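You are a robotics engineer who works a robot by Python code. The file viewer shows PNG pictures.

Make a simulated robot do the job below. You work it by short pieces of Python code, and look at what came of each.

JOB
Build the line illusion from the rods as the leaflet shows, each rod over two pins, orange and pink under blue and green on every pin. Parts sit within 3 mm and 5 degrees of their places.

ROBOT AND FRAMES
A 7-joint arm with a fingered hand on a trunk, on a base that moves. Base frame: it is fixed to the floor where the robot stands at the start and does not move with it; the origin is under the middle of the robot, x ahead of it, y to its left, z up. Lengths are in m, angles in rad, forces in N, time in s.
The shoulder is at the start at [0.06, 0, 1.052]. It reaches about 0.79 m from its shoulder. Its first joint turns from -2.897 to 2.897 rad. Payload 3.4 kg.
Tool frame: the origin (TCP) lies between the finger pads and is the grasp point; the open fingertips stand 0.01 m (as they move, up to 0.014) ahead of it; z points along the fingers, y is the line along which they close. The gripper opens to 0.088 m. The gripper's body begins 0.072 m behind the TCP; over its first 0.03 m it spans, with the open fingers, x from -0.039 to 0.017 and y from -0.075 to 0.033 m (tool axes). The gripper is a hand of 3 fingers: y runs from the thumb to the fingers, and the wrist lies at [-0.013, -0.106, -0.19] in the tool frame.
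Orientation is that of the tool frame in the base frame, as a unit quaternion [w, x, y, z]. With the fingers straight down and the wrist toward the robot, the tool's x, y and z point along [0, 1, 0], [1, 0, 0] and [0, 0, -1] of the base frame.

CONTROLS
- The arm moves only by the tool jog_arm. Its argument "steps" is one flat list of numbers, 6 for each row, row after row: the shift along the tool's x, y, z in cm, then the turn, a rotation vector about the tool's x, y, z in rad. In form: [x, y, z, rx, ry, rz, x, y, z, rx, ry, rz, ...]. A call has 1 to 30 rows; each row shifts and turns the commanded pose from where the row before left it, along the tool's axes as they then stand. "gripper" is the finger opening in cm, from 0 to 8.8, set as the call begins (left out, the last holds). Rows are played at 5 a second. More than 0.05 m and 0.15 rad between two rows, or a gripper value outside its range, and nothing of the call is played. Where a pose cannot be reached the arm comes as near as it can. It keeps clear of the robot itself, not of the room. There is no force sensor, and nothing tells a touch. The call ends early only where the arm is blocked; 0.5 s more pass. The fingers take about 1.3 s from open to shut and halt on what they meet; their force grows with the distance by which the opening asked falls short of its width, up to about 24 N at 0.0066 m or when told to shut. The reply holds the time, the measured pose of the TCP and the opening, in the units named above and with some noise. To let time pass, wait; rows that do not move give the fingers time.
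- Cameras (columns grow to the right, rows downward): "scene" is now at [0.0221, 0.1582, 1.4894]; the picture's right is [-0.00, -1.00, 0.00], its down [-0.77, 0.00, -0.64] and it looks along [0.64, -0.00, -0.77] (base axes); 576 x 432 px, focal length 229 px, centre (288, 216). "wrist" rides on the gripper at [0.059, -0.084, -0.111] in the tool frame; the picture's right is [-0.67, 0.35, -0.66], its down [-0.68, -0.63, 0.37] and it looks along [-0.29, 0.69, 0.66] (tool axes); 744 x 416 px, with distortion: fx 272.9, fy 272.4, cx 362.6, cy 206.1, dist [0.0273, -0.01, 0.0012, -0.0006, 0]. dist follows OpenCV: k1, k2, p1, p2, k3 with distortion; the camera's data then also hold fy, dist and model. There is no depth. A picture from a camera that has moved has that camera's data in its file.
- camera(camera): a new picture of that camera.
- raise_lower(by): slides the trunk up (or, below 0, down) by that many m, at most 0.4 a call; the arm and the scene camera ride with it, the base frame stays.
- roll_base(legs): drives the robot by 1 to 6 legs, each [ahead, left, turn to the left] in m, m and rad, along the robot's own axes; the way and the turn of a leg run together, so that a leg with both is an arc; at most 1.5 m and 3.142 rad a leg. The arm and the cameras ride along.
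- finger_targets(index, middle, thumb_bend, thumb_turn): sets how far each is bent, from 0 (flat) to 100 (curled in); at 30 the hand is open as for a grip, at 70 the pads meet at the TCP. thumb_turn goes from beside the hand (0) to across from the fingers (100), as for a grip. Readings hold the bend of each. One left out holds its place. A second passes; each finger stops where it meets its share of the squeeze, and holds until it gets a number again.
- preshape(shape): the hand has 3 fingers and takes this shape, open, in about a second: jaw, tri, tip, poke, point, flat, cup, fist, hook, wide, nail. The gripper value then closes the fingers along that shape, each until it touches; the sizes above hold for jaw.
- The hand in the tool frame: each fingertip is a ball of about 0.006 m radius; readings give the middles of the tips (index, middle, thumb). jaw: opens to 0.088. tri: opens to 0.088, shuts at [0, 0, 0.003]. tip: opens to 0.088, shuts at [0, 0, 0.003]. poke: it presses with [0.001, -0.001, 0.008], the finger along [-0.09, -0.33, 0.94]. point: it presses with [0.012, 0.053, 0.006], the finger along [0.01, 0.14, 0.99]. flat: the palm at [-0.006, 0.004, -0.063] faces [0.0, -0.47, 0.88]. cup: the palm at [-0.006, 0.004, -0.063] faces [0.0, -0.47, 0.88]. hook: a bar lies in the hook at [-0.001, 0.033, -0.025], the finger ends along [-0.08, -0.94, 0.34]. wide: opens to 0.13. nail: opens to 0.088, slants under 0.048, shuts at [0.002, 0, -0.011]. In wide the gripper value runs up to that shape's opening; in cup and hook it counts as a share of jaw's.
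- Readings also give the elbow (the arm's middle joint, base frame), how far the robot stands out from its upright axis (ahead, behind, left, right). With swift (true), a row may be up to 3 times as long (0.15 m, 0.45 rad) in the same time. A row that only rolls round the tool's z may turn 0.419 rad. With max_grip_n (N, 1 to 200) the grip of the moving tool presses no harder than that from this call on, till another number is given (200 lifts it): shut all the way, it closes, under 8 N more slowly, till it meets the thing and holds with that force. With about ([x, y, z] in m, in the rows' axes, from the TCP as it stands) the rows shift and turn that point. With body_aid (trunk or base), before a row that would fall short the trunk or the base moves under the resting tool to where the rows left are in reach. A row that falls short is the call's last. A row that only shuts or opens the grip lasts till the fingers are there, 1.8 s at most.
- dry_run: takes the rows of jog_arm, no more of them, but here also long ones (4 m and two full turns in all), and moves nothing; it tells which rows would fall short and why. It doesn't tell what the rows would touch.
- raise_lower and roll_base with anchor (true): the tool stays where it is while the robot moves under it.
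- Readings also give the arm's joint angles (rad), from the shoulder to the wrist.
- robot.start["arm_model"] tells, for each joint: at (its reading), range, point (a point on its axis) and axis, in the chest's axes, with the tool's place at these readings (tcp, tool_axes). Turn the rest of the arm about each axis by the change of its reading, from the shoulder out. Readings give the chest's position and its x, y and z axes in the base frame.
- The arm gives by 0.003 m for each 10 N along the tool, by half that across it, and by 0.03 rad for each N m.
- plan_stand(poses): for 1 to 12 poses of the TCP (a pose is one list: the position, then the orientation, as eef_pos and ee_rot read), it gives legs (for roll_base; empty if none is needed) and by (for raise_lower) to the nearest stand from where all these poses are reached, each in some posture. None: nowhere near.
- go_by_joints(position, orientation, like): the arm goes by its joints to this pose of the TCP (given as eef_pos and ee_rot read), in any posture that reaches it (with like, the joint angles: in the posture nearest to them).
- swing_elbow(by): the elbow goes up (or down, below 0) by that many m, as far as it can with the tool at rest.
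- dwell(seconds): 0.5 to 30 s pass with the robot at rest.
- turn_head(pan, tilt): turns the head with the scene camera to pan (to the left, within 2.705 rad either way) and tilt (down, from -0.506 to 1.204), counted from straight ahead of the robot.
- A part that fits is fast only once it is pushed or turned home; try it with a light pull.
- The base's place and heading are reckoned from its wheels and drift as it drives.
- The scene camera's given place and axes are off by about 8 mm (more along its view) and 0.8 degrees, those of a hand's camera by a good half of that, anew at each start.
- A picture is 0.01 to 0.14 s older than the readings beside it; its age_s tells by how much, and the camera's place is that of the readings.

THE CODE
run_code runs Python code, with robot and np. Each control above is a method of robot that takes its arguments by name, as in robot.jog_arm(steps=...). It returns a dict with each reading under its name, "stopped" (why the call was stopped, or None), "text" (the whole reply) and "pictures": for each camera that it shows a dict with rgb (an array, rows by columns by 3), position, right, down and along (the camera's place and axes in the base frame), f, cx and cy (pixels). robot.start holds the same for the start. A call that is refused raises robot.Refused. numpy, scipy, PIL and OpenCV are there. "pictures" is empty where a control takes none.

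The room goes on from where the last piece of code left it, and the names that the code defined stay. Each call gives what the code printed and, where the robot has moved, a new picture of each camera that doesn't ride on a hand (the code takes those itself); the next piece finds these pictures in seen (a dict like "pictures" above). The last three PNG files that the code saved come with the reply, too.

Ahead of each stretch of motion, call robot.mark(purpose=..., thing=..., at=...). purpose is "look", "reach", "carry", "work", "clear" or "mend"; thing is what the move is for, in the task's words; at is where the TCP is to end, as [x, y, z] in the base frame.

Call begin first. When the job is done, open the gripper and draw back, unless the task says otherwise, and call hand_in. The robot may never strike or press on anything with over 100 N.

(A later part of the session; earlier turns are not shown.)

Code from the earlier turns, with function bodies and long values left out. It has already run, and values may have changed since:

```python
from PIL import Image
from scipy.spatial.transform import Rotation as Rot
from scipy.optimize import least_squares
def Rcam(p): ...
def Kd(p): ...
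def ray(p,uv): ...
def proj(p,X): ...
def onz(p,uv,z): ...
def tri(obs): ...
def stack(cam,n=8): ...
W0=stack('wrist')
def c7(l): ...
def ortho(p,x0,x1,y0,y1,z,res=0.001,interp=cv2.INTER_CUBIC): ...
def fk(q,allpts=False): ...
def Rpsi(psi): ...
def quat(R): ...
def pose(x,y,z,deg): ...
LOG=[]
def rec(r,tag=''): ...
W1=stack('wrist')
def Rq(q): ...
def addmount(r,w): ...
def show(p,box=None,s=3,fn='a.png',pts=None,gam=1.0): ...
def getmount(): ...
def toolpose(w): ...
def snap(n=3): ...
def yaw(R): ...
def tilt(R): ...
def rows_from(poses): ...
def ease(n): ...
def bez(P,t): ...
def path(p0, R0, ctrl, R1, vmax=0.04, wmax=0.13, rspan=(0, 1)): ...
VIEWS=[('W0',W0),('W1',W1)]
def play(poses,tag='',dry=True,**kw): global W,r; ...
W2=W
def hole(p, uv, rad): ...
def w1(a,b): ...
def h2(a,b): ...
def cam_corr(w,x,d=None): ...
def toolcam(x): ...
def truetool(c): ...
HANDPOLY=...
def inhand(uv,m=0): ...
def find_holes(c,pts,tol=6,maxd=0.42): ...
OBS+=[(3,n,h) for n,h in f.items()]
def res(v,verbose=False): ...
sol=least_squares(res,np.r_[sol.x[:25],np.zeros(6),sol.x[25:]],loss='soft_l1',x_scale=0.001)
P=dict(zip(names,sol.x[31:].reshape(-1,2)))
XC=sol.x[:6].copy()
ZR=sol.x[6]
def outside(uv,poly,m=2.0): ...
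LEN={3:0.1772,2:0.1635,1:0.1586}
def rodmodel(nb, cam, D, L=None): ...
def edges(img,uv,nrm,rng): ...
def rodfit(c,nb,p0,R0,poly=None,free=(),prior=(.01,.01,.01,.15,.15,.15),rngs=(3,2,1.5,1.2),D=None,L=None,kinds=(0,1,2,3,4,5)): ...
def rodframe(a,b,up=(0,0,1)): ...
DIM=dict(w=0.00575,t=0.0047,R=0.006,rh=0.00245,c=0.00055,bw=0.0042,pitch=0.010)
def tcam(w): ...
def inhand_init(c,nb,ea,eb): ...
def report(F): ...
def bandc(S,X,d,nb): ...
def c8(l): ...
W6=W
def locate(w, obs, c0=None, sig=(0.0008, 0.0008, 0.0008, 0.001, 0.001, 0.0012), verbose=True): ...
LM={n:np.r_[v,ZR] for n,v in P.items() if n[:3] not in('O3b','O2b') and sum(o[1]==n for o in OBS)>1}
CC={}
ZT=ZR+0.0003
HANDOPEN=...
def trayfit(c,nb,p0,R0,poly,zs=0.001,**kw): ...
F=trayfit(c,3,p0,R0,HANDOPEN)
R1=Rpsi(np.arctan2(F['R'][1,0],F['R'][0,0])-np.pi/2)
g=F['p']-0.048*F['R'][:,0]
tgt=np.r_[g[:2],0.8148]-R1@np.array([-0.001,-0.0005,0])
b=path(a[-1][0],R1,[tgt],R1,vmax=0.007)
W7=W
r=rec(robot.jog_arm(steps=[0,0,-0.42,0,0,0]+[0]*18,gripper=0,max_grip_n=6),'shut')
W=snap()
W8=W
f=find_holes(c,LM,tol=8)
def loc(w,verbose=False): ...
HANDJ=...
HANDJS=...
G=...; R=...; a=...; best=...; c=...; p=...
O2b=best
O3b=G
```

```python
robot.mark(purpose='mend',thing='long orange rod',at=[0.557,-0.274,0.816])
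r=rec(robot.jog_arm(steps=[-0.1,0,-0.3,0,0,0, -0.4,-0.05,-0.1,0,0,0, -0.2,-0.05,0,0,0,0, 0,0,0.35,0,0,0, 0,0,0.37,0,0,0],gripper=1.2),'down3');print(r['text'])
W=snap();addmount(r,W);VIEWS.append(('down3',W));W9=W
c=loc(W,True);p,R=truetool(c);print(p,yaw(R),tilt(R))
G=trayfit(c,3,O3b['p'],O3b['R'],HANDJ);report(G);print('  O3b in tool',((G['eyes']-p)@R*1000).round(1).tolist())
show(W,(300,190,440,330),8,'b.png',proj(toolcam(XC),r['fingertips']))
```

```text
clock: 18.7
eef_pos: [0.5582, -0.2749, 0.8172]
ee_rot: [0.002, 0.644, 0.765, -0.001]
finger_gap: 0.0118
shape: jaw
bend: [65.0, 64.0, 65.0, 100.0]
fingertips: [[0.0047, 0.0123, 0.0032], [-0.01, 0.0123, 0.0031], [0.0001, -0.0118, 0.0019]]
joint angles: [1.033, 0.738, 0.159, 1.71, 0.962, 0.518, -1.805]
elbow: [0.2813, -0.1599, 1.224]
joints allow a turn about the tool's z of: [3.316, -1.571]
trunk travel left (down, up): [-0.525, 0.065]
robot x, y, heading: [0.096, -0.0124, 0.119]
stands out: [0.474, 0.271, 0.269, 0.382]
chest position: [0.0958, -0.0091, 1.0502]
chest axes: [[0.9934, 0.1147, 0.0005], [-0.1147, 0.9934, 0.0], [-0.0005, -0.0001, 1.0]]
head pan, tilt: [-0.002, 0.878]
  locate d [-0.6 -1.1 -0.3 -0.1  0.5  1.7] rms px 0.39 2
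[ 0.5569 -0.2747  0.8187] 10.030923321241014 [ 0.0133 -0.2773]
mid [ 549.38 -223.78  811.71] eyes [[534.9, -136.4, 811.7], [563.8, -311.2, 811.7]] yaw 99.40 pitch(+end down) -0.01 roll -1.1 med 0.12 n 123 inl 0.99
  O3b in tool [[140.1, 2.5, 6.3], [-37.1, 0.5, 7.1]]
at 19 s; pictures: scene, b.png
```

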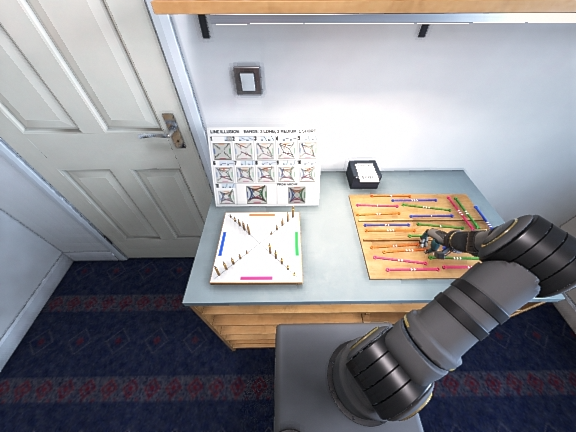

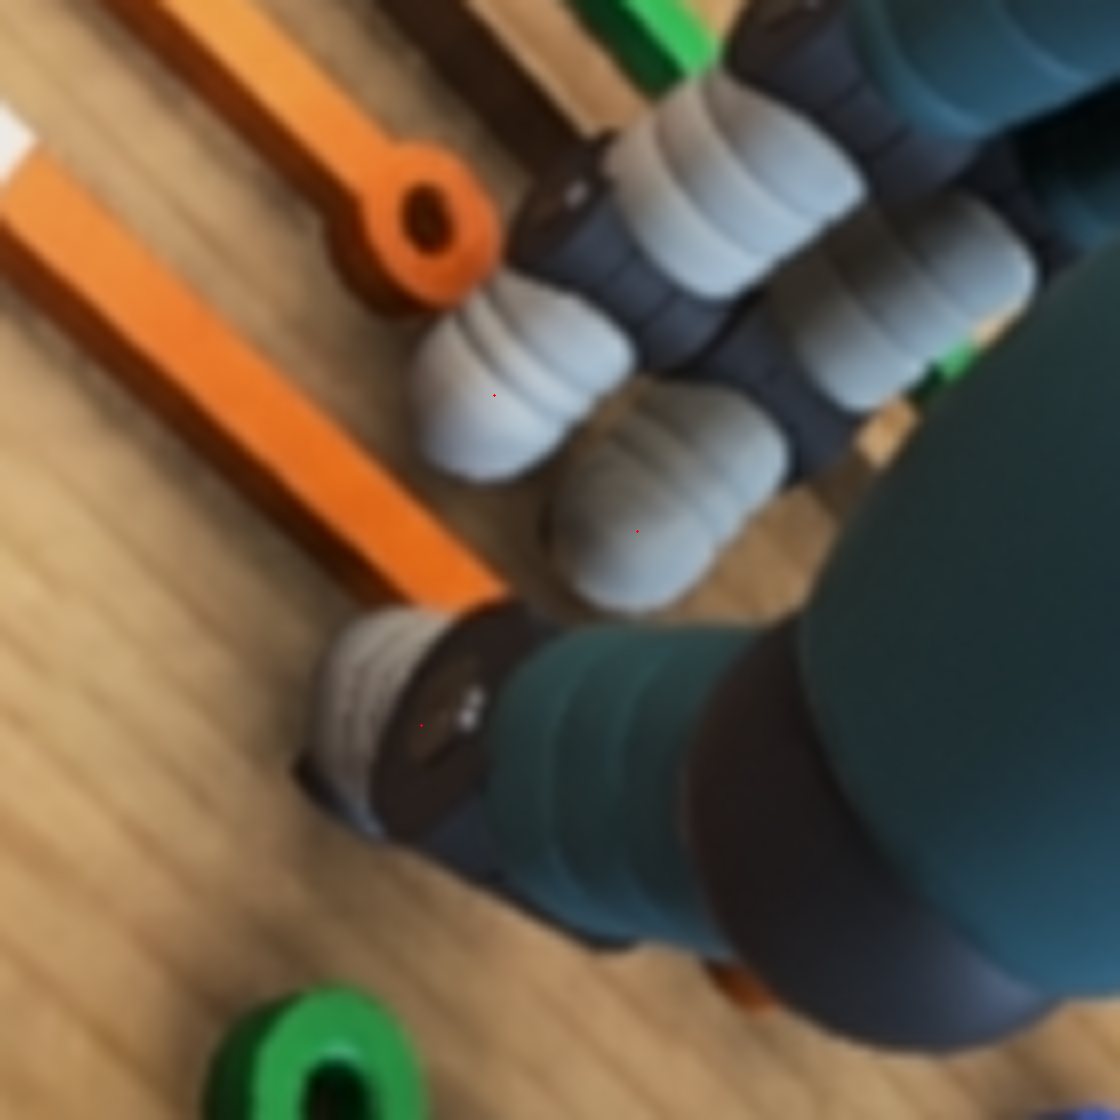

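```python
r=rec(robot.jog_arm(steps=[0,0,0.15,0,0,0]+[0]*18,gripper=0,max_grip_n=6),'shut3');print(r['text'])
W=snap();addmount(r,W);VIEWS.append(('shut3',W));W10=W
c=loc(W,True);p,R=truetool(c);print(p,yaw(R),tilt(R))
Gt=rodfit(tcam(W),3,np.array([0.0515,0.0005,0.0055]),np.diag([1.,-1,-1]),HANDJS);report(Gt)
show(W,(300,190,440,330),8,'b.png',Gt['uv'])
```

```text
clock: 19.9
eef_pos: [0.5583, -0.2751, 0.8172]
ee_rot: [0.002, 0.644, 0.765, -0.001]
finger_gap: 0.0008
shape: jaw
bend: [70.0, 70.0, 69.0, 100.0]
fingertips: [[0.0045, 0.0052, 0.0033], [-0.0088, 0.0053, 0.0018], [0.0003, -0.0082, 0.0029]]
joint angles: [1.03, 0.74, 0.157, 1.707, 0.958, 0.52, -1.799]
elbow: [0.2813, -0.1599, 1.224]
joints allow a turn about the tool's z of: [3.316, -1.571]
trunk travel left (down, up): [-0.525, 0.065]
robot x, y, heading: [0.096, -0.0124, 0.119]
stands out: [0.469, 0.271, 0.269, 0.382]
chest position: [0.0952, -0.0089, 1.0501]
chest axes: [[0.9934, 0.1147, 0.0011], [-0.1147, 0.9934, -0.0002], [-0.0011, 0.0001, 1.0]]
head pan, tilt: [-0.002, 0.878]
  locate d [-0.6 -1.1 -0.4 -0.1  0.5  1.4] rms px 0.33 2
[ 0.5569 -0.275   0.8186] 10.002880028118577 [ 0.0771 -0.3149]
mid [51.37  0.44  6.78] eyes [[140.0, 1.3, 6.3], [-37.2, -0.4, 7.3]] yaw 0.55 pitch(+end down) -0.31 roll 1.6 med 0.13 n 146 inl 0.98
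at 20 s; pictures: scene, b.png
```

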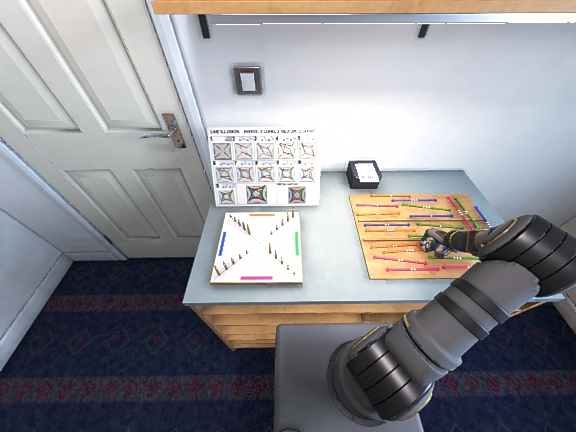

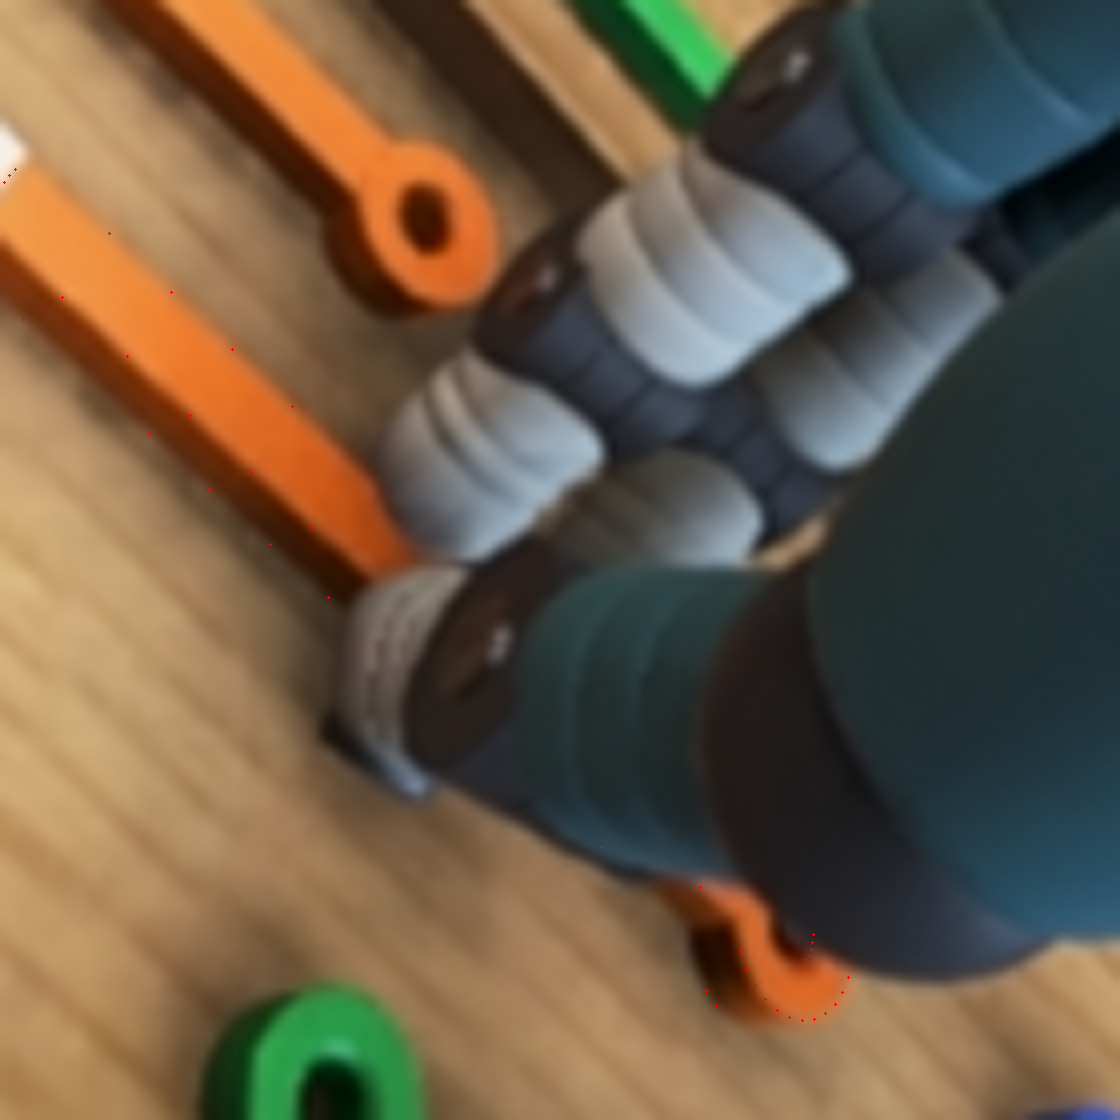

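```python
robot.mark(purpose='carry',thing='long orange rod',at=[0.58,0.30,0.84])
r=rec(robot.jog_arm(steps=[0,0,-0.4,0,0,0]+[0,0,-0.8,0,0,0]*2),'lift');print(r['text'])
W=snap();addmount(r,W);VIEWS.append(('lift2',W));W11=W
Gt=rodfit(tcam(W),3,Gt['p'],Gt['R'],HANDJS);report(Gt)
show(W,None,2,'a.png',Gt['uv']);show(W,(300,190,440,330),8,'b.png',Gt['uv'])
```

```text
clock: 21.1
eef_pos: [0.558, -0.2735, 0.8357]
ee_rot: [0.001, 0.644, 0.765, -0.001]
finger_gap: 0.0
shape: jaw
bend: [71.0, 71.0, 71.0, 100.0]
fingertips: [[0.0046, 0.0038, 0.0028], [-0.0081, 0.0043, 0.0011], [-0.0002, -0.0034, 0.0019]]
joint angles: [1.018, 0.691, 0.141, 1.719, 0.935, 0.546, -1.754]
elbow: [0.2779, -0.1508, 1.2286]
joints allow a turn about the tool's z of: [3.316, -1.571]
trunk travel left (down, up): [-0.525, 0.065]
robot x, y, heading: [0.096, -0.0124, 0.119]
stands out: [0.469, 0.271, 0.269, 0.38]
chest position: [0.096, -0.0092, 1.0501]
chest axes: [[0.9934, 0.1147, 0.0004], [-0.1147, 0.9934, 0.0001], [-0.0003, -0.0002, 1.0]]
head pan, tilt: [-0.002, 0.878]
mid [51.43 -0.21  5.77] eyes [[140.0, 0.4, 6.5], [-37.2, -0.9, 5.0]] yaw 0.42 pitch(+end down) 0.48 roll 3.9 med 0.21 n 76 inl 0.83
at 21 s; pictures: scene, a.png, b.png
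```

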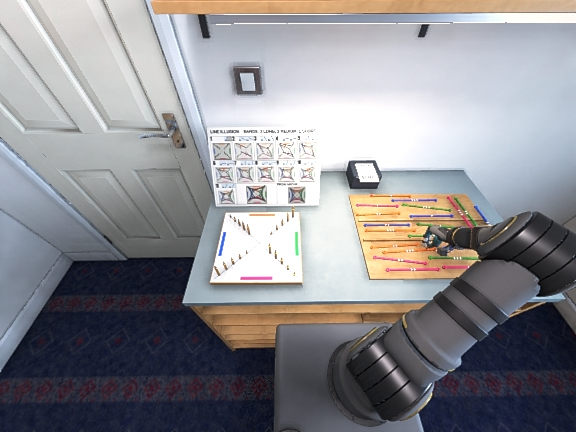

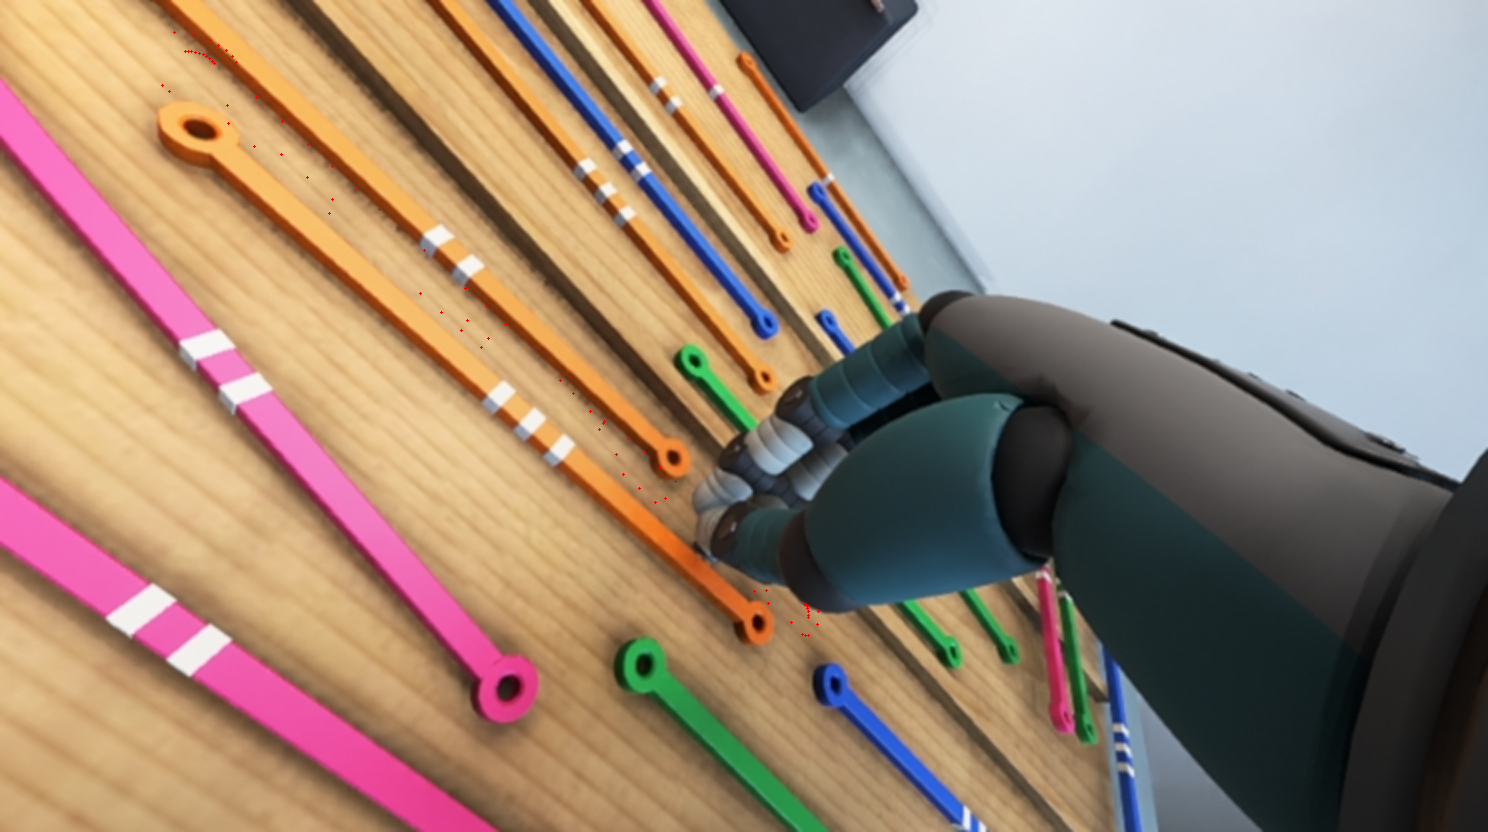

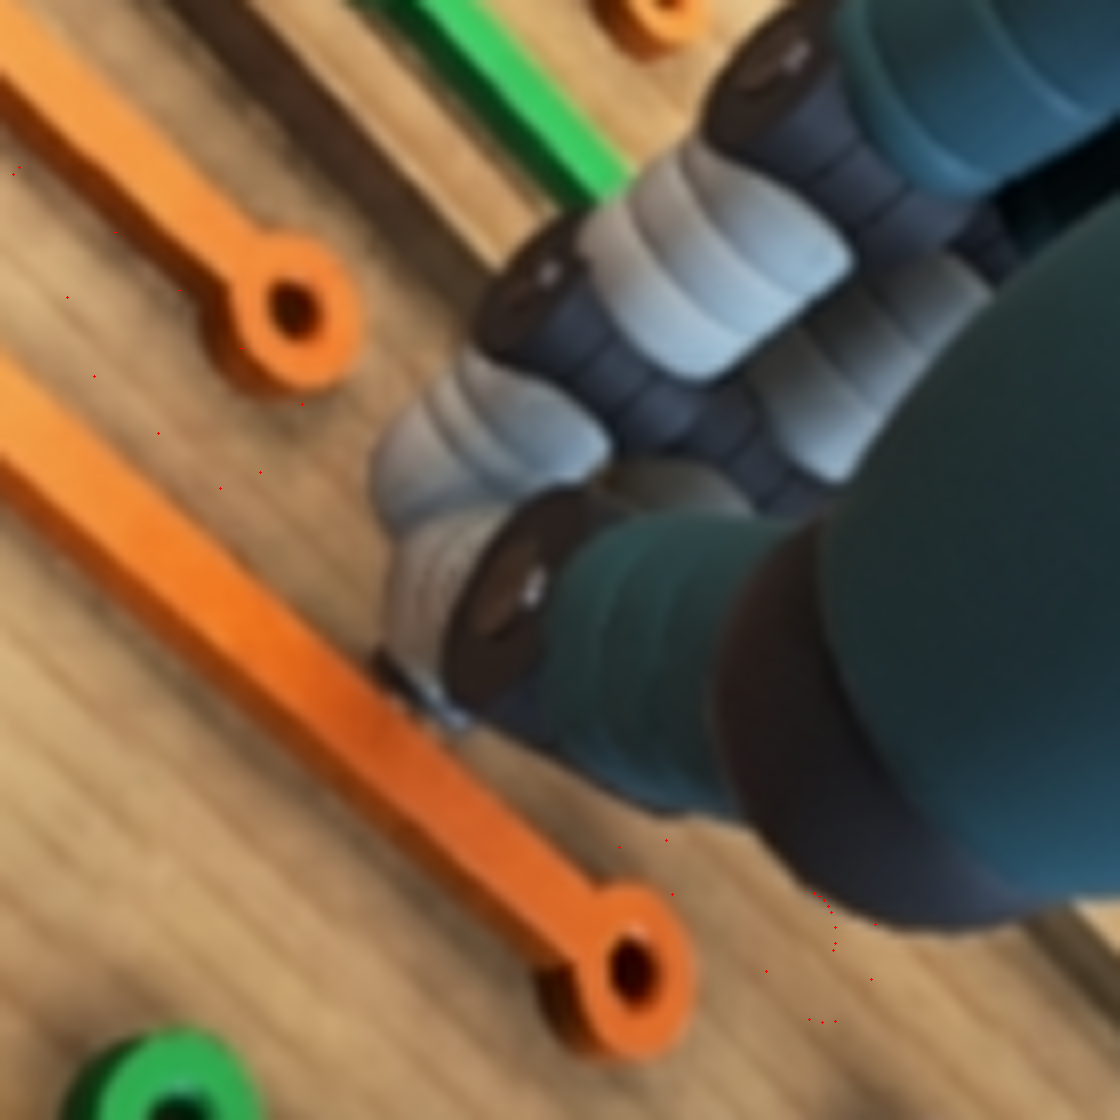

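```python
# rough places from the scene top view (col,row of both eyes), mapped to the calibrated frame
rough={'O1':((724,179),(886,162)),'B3a':((807,196),(988,173)),'P1':((659,240),(822,226)),'G3a':((845,215),(1026,226)),'O2a':((655,292),(821,265)),'B1':((864,276),(1026,255)),
'B2a':((681,340),(847,321)),'G1':((882,314),(1046,314)),'O3a':((682,366),(861,344)),'G2a':((837,375),(1003,351)),'O2b':((693,423),(860,403)),'B2b':((946,414),(1113,395)),
'O3b':((733,450),(911,429)),'G3b':((886,459),(1068,440)),'P2a':((700,478),(866,482)),'P3a':((922,491),(1103,468)),'P2b':((736,521),(900,499)),
'P3b':((1045,152),(1080,322)),'G2b':((1073,152),(1101,311)),'B3b':((1137,193),(1161,374))}
def cr(a): return np.array([1-a[1]/1000,0.6-a[0]/1000])
A=[];B=[]
for n in P:
    if n[:-1] in rough and sum(o[1]==n for o in OBS)>1: A.append(cr(rough[n[:-1]][0 if n[-1]=='+' else 1]));B.append(P[n])
A=np.array(A);B=np.array(B);M=np.linalg.lstsq(np.c_[A,np.ones(len(A))],B,rcond=None)[0];print(abs(np.c_[A,np.ones(len(A))]@M-B).max())
ROD={}
for n,(a,b) in rough.items():
    a,b=[np.r_[np.r_[cr(x),1]@M,ZT] for x in(a,b)];ROD[n]=rodframe(a,b)
ROD['O2b']=(O2b['p'],O2b['R']);ROD['O3b']=(O3b['p'],O3b['R'])
C1=cam_corr(W1,XC,sol.x[13:19]);C2=cam_corr(W2,XC,sol.x[19:25]);C11=loc(W11);C0=cam_corr(W0,XC,sol.x[7:13])
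def flat(p,R):
    x=R[:,0].copy();x[2]=0;x/=np.linalg.norm(x);p=np.r_[p[:2],ZT];return rodframe(p+x,p-x)
def multifit(n,views,rngs=(3,2,1.3)):
    # planar fit of a lying rod in several views at once
    p0,R0=ROD[n];nb=int(n[1]);v=np.r_[p0[:2],np.arctan2(R0[1,0],R0[0,0])]
    def fr(v): return np.r_[v[:2],ZT],Rot.from_rotvec([0,0,v[2]]).as_matrix()
    v0=v.copy()
    for rng in rngs:
        data=[]
        for c,poly in views:
            p,R=fr(v);Pt,T,K=rodmodel(nb,R.T@(c['position']-p),DIM);X=Pt@R.T+p
            if ((X-c['position'])@c['along']).min()<0.03: continue
            uv=proj(c,X);t=proj(c,X+T@R.T*1e-4)-uv;t/=np.linalg.norm(t,axis=1)[:,None];nr=np.c_[-t[:,1],t[:,0]]
            sc=273/np.linalg.norm(X-c['position'],axis=1)/1000
            ok=(uv[:,0]>4)&(uv[:,0]<739)&(uv[:,1]>4)&(uv[:,1]<411)&outside(uv,poly)
            off,st=edges(c['rgb'].astype(np.float32),uv,nr,rng*min(1,max(0.6,sc.mean())));ok&=st>12
            data.append((c,Pt[ok],(uv+nr*off[:,None])[ok],nr[ok]))
        def f(v):
            p,R=fr(v);return np.concatenate([((proj(c,Pt@R.T+p)-tg)*nr).sum(1) for c,Pt,tg,nr in data if len(Pt)]+[(v-v0)/np.array([.01,.01,.05])])
        s=least_squares(f,v,loss='cauchy',f_scale=0.4,x_scale=[.001,.001,.01]);v=s.x
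    return fr(v),(v-v0)*1000,len(s.fun)-3,np.median(abs(s.fun))
for n in ROD:
    vs=[(C11,HANDJS)] if n in('O2b','O3b') else [(C11,HANDJS),(C2,HANDPOLY.astype(np.float32)),(C1,HANDOPEN),(C0,HANDOPEN)]
    ROD[n],d,k,m=multifit(n,vs);print(n,ROD[n][0][:2],round(np.degrees(np.arctan2(ROD[n][1][1,0],ROD[n][1][0,0]))-90,1),d.round(1),k,m.round(2))
def eyes(n): p,R=ROD[n];return np.array([p+R[:,0]*LEN[int(n[1])]/2,p-R[:,0]*LEN[int(n[1])]/2])
E=np.concatenate([np.r_[eyes(n),[ROD[n][0]]] for n in ROD])
show(C2,(140,0,600,416),3,'a.png',proj(C2,E));show(C1,(200,80,420,320),6,'b.png',proj(C1,E))
```

```text
0.0017244164455781918
O1 [ 0.8158 -0.2101] 4.6 [ 2.1  1.2 -8.6] 635 0.26
B3a [ 0.7997 -0.3017] 6.8 [1.4 0.6 7.4] 462 0.33
P1 [ 0.7535 -0.145 ] 3.6 [ 0.8  1.6 -8.1] 627 0.27
G3a [ 0.763  -0.3399] -3.5 [ 0.9 -0.7 15.2] 315 0.29
O2a [ 0.7085 -0.1426] 8.5 [0.9 0.8 1.6] 608 0.22
B1 [ 0.7179 -0.3472] 6.1 [ 0.5  0.8 -6.8] 241 0.41
B2a [ 0.656  -0.1666] 6.2 [0.2 1.7 9.2] 623 0.22
G1 [ 0.6702 -0.3649] -1.3 [ 1.2  1.1 -7.4] 338 0.25
O3a [ 0.631  -0.1747] 6.0 [-0.4  0.6 -2.3] 598 0.18
G2a [ 0.6217 -0.3211] 6.4 [  0.6   0.6 -17.6] 442 0.25
O2b [ 0.5634 -0.1773] 10.1 [0.1 0.8 8.3] 139 0.18
B2b [ 0.5794 -0.4295] 5.9 [ 1.1 -0.3  5.4] 320 0.21
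O3b [ 0.5504 -0.2238] 10.3 [ 0.5 -1.1 11.6] 101 0.29
G3b [ 0.5345 -0.3766] 4.0 [ -0.    0.1 -18.3] 432 0.18
P2a [ 0.507  -0.1839] -2.2 [-0.3  0.8  0.7] 625 0.16
P3a [ 0.5037 -0.411 ] 5.8 [-0.5  0.3 -9.9] 275 0.17
P2b [ 0.4765 -0.218 ] 6.2 [ -0.6   0.8 -10.8] 437 0.17
P3b [ 0.7455 -0.4638] -79.1 [1.8 0.6 4.3] 118 0.45
G2b [ 0.7499 -0.4882] -80.9 [1.1 0.5 0.9] 126 0.45
B3b [ 0.6963 -0.5503] -82.5 [-0.1 -1.3 14.5] 96 0.35
at 21 s; pictures: a.png, b.png
```

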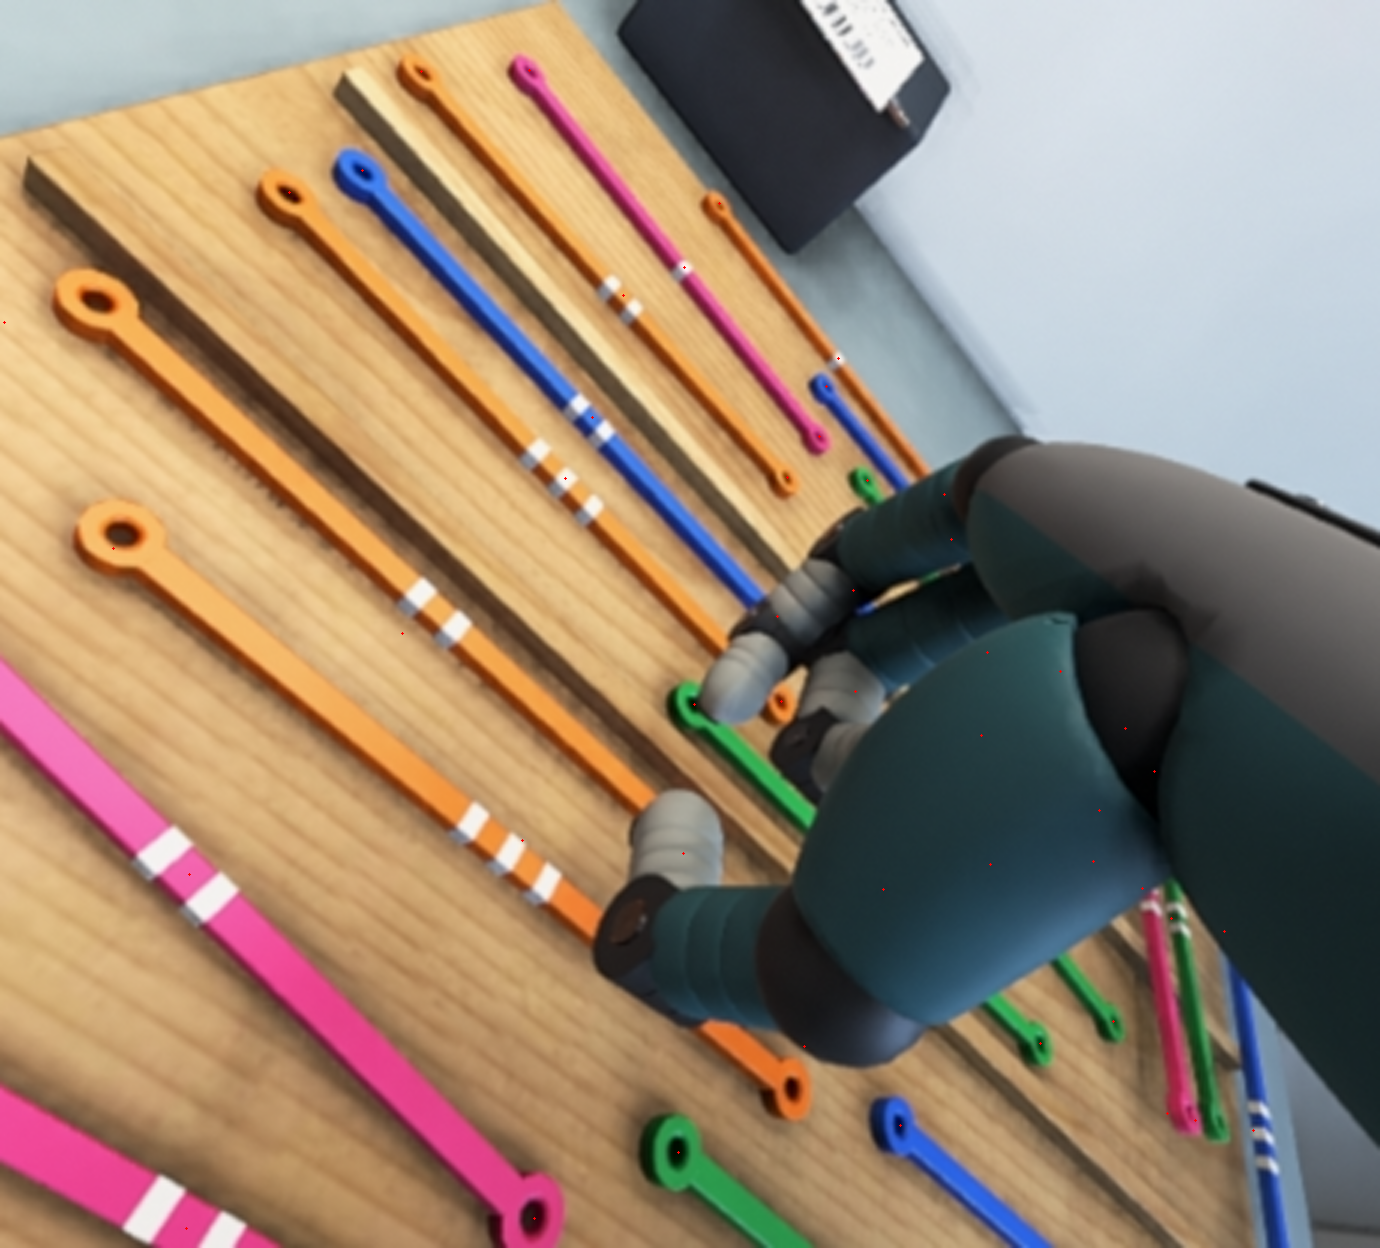

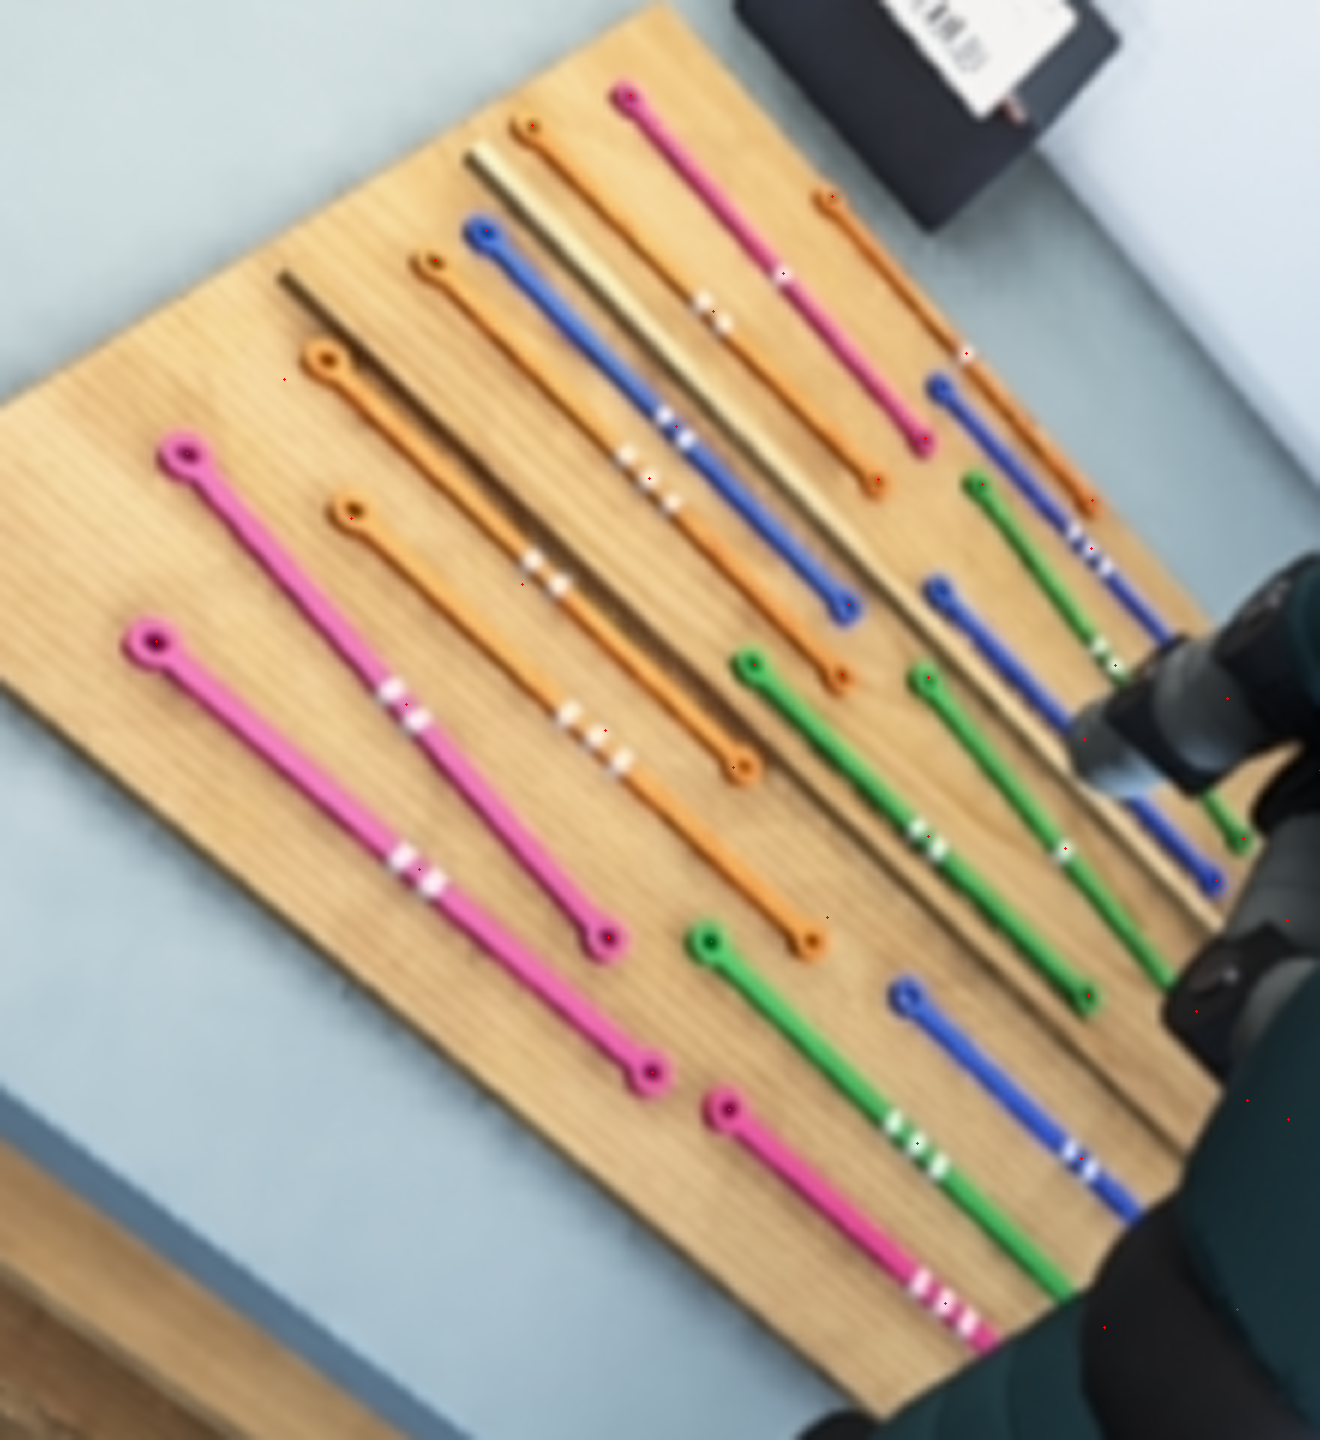

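```python
def c3(a,b): return (140+a/3-.5,b/3-.5)
ZS=ZT-0.0047
for b,t in((c3(24,183),c3(30,157)),(c3(334,97),c3(343,72))):
    B=onz(C2,[b],ZS)[0];v=ray(C2,[t])[0];k=np.linalg.norm(B[:2]-C2['position'][:2])/np.linalg.norm(v[:2]);print(B,C2['position']+k*v)
Image.fromarray(ortho(C2,0.44,0.86,-0.62,-0.02,ZS+0.008,res=0.0004)).save('a.png')
Image.fromarray(ortho(C1,0.44,0.86,-0.62,-0.02,ZS+0.008,res=0.0004)).save('b.png')
show(W2,(500,280,600,416),9,'c.png')
```

```text
[ 0.5742 -0.0709  0.8062] [ 0.5743 -0.071   0.8128]
[ 0.6631 -0.0624  0.8062] [ 0.6628 -0.0619  0.8137]
at 21 s; pictures: a.png, b.png, c.png
```

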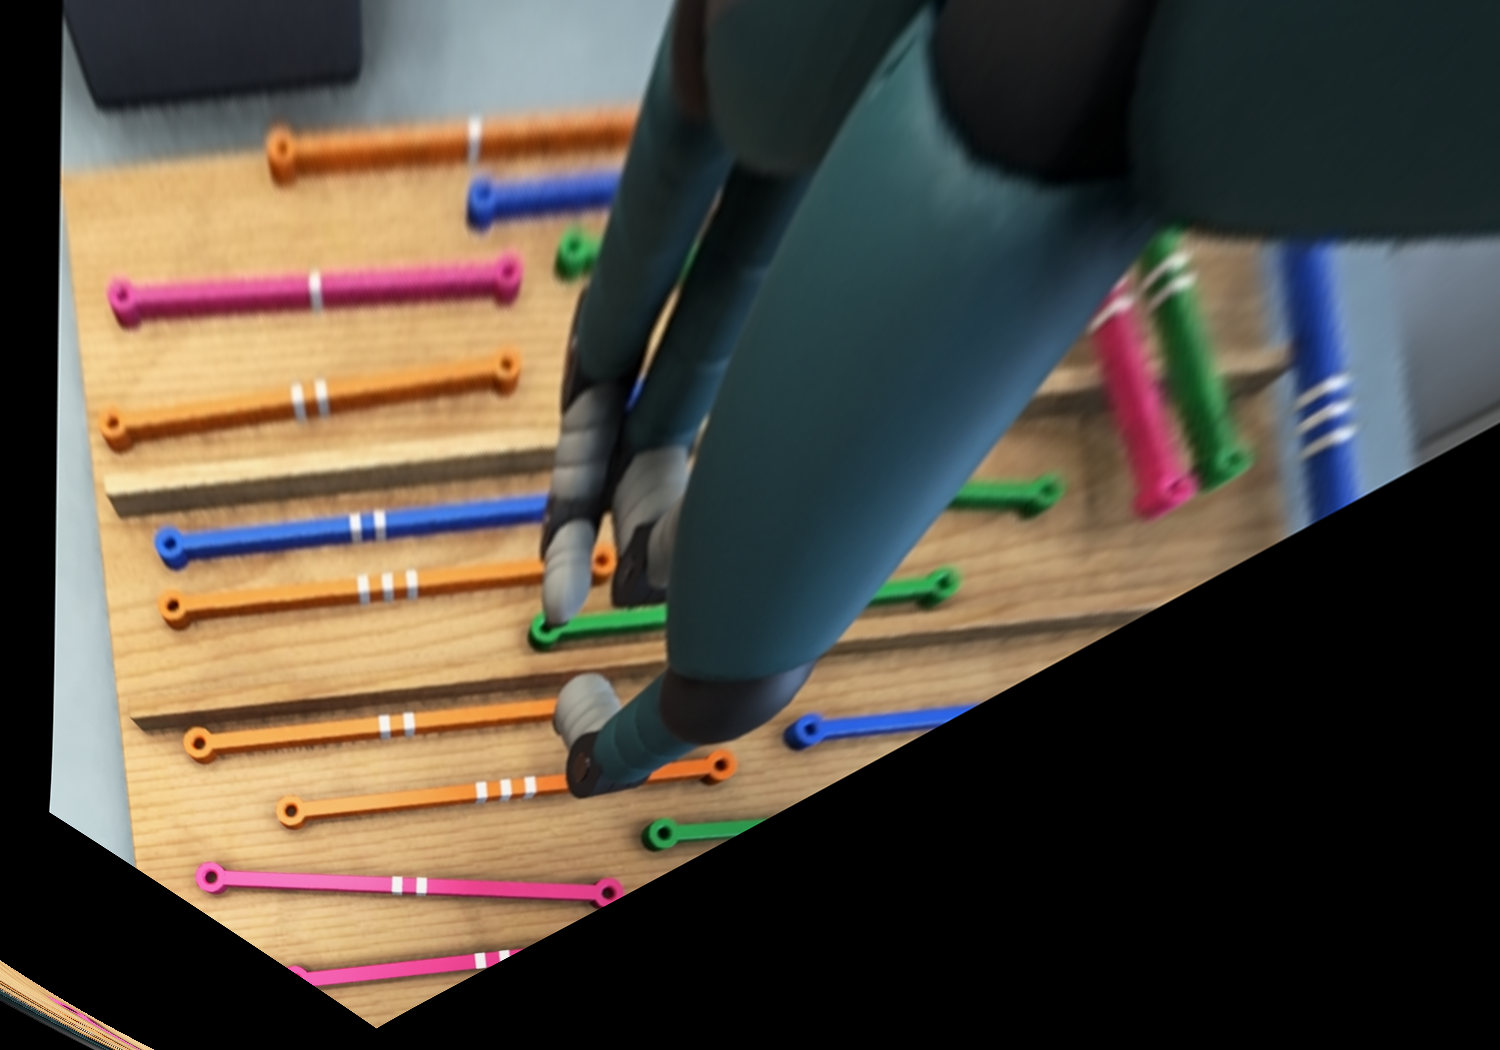

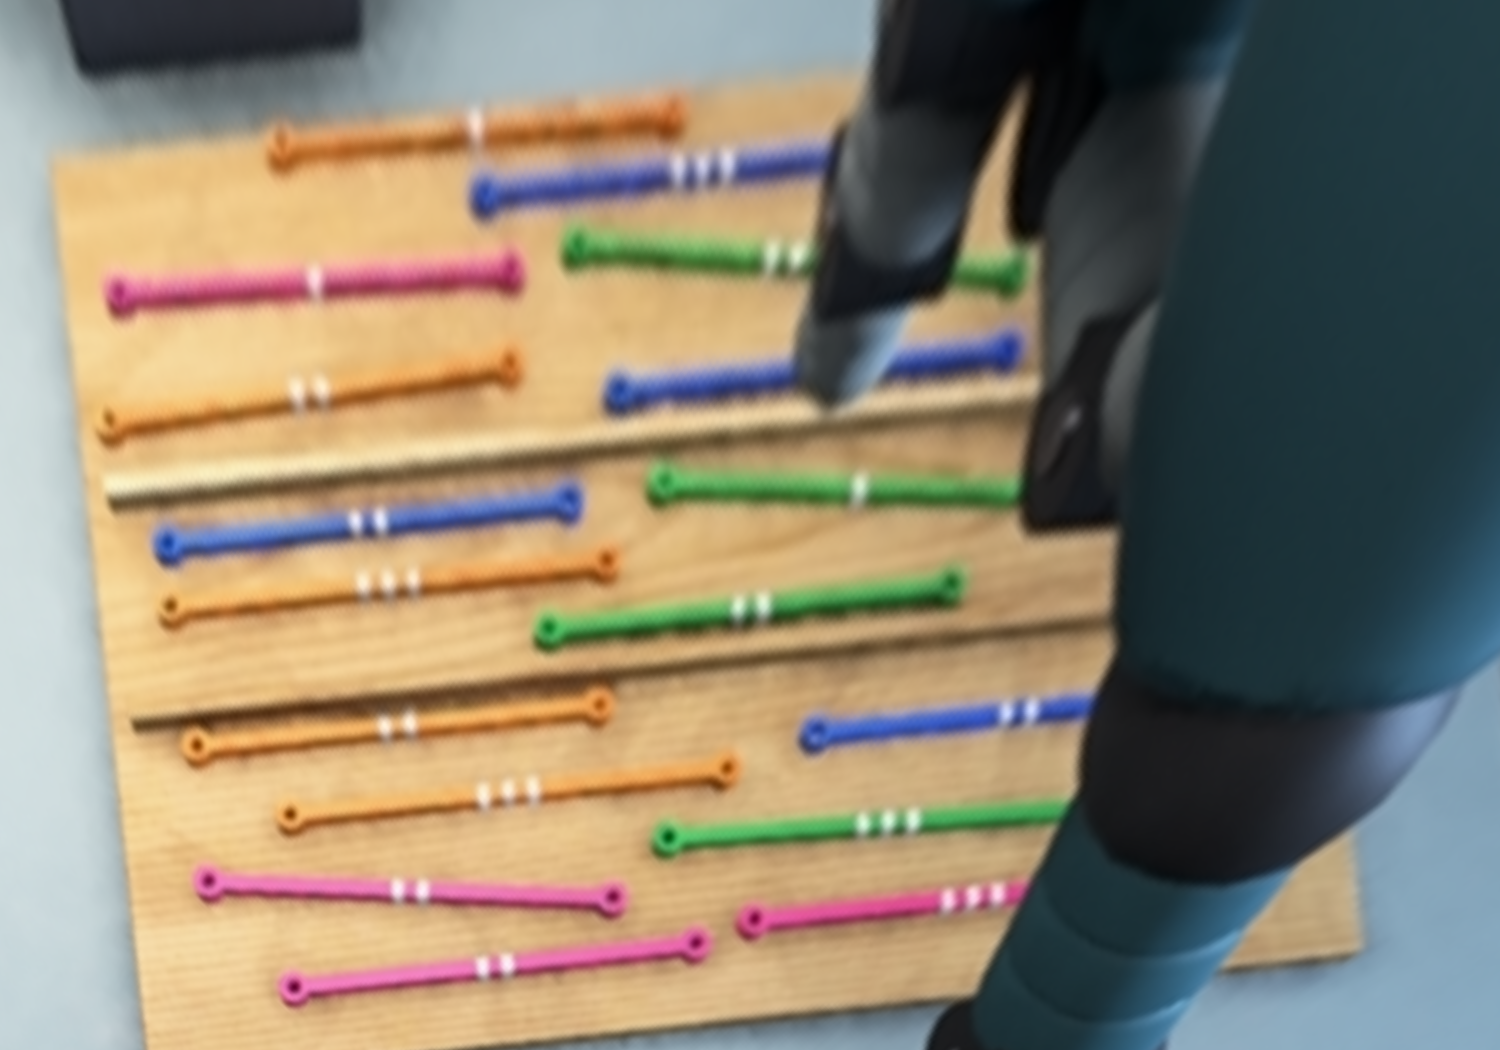

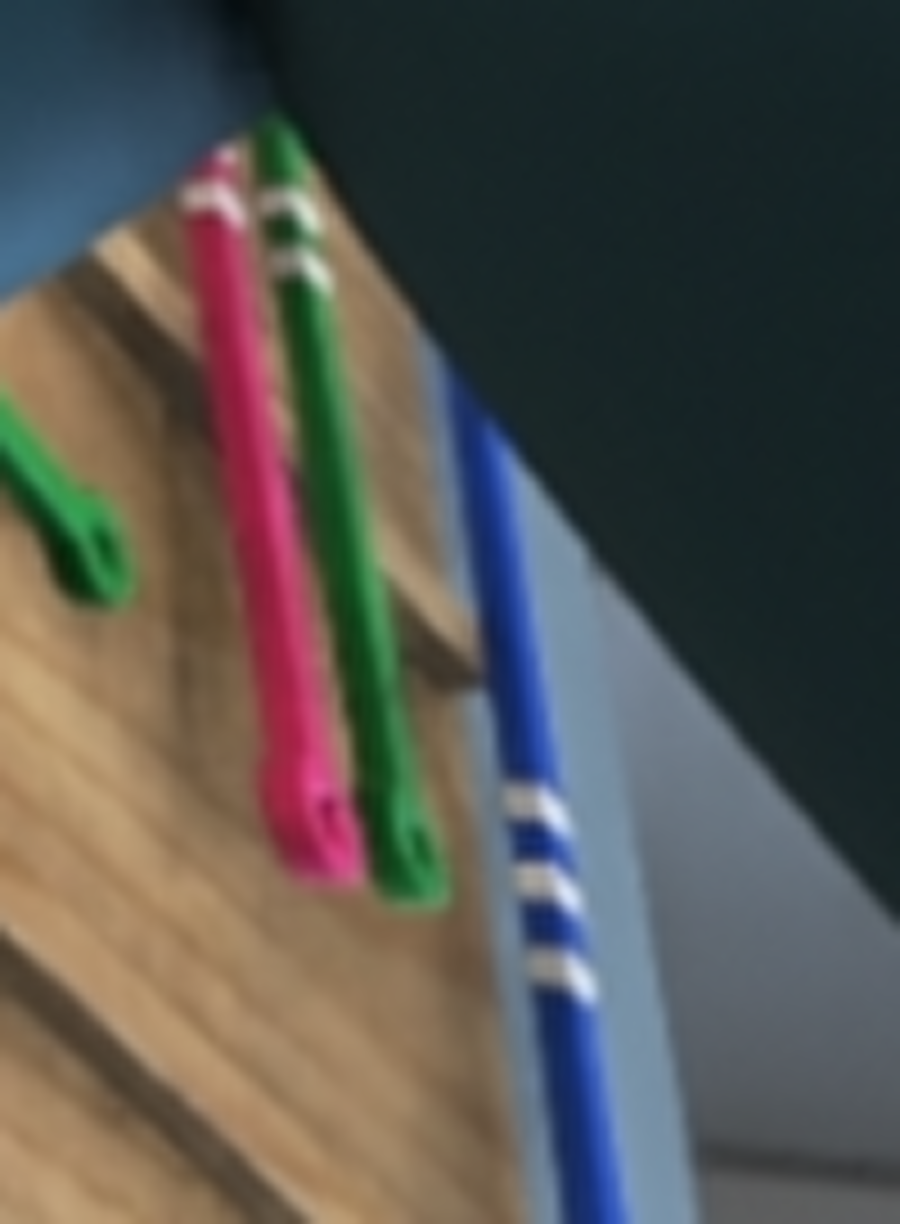

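```python
LM={}
for n in ROD:
    if n not in('P3b','G2b','B3b','O3b','O2b'):
        e=eyes(n);e[:,2]=ZR;LM[n+'+']=e[0];LM[n+'-']=e[1]
PINCH=np.array([0.0023,-0.0005,-0.0012])   # between the nail tips, tool frame
def grasp_pose(p,Rr,s,tilt_deg=0,dy=0,press=0.0015,flip=False,zs=None,pitch=0):
    x=Rr[:,0]*(-1 if flip else 1)
    R=Rpsi(np.arctan2(x[1],x[0])-np.pi/2)@Rot.from_rotvec([np.radians(-tilt_deg),0,0]).as_matrix()@Rot.from_rotvec([0,np.radians(pitch),0]).as_matrix()
    g=p+s*x;g=np.r_[g[:2],(ZS if zs is None else zs)-press]+dy*np.cross([0,0,-1],x)
    return g-R@PINCH,R
tgt,R1=grasp_pose(*ROD['O3a'],-0.043,3,-0.0007);print(tgt,R1)
robot.mark(purpose='reach',thing='long orange rod',at=list(map(float,tgt)))
r=rec(robot.preshape(shape='nail'),'nail')
W=snap();c=loc(W,True);p,R=truetool(c);print(p)
ps=path(p,R,[p+[0.02,0.015,0.004],tgt+[0,0,0.04],tgt+[0,0,0.016]],R1,vmax=0.018)
p,R=play(ps,'O3a hover',gripper=1.2);print(r['fingertips'])
c=loc(W,True);p,R=truetool(c);print('true err',(p-ps[-1][0])*1000,yaw(R),tilt(R))
show(W,None,2,'a.png');show(W,(300,190,440,330),8,'b.png',proj(toolcam(XC),r['fingertips']))
```

```text
[ 0.6356 -0.2198  0.8035] [[-0.1046  0.9932  0.052 ]
 [ 0.9945  0.1044  0.0055]
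 [ 0.      0.0523 -0.9986]]
  locate d [ 0.6 -0.9  0.7 -0.2  0.   0.5] rms px 0.1 6
[ 0.5574 -0.274   0.8349]
O3a hover 8 rows stopped None p [ 0.6355 -0.221   0.82  ] err mm [-0.03 -1.27  0.5 ] rot err deg [ 0.01  0.01 -0.1 ] gap 0.015 q [0.874, 0.796, 0.22, 1.63, 1.011, 0.353, -1.648]
[[0.0019, 0.0113, -0.0107], [-0.007, -0.0021, -0.0404], [0.0029, -0.0134, -0.0124]]
  locate d [-0.3 -0.  -0.4  0.4  0.6 -0.7] rms px 0.13 3
true err [-0.4297 -1.2912  0.02  ] 6.055560874185667 [-2.9606  0.0334]
at 25 s; pictures: scene, a.png, b.png
```

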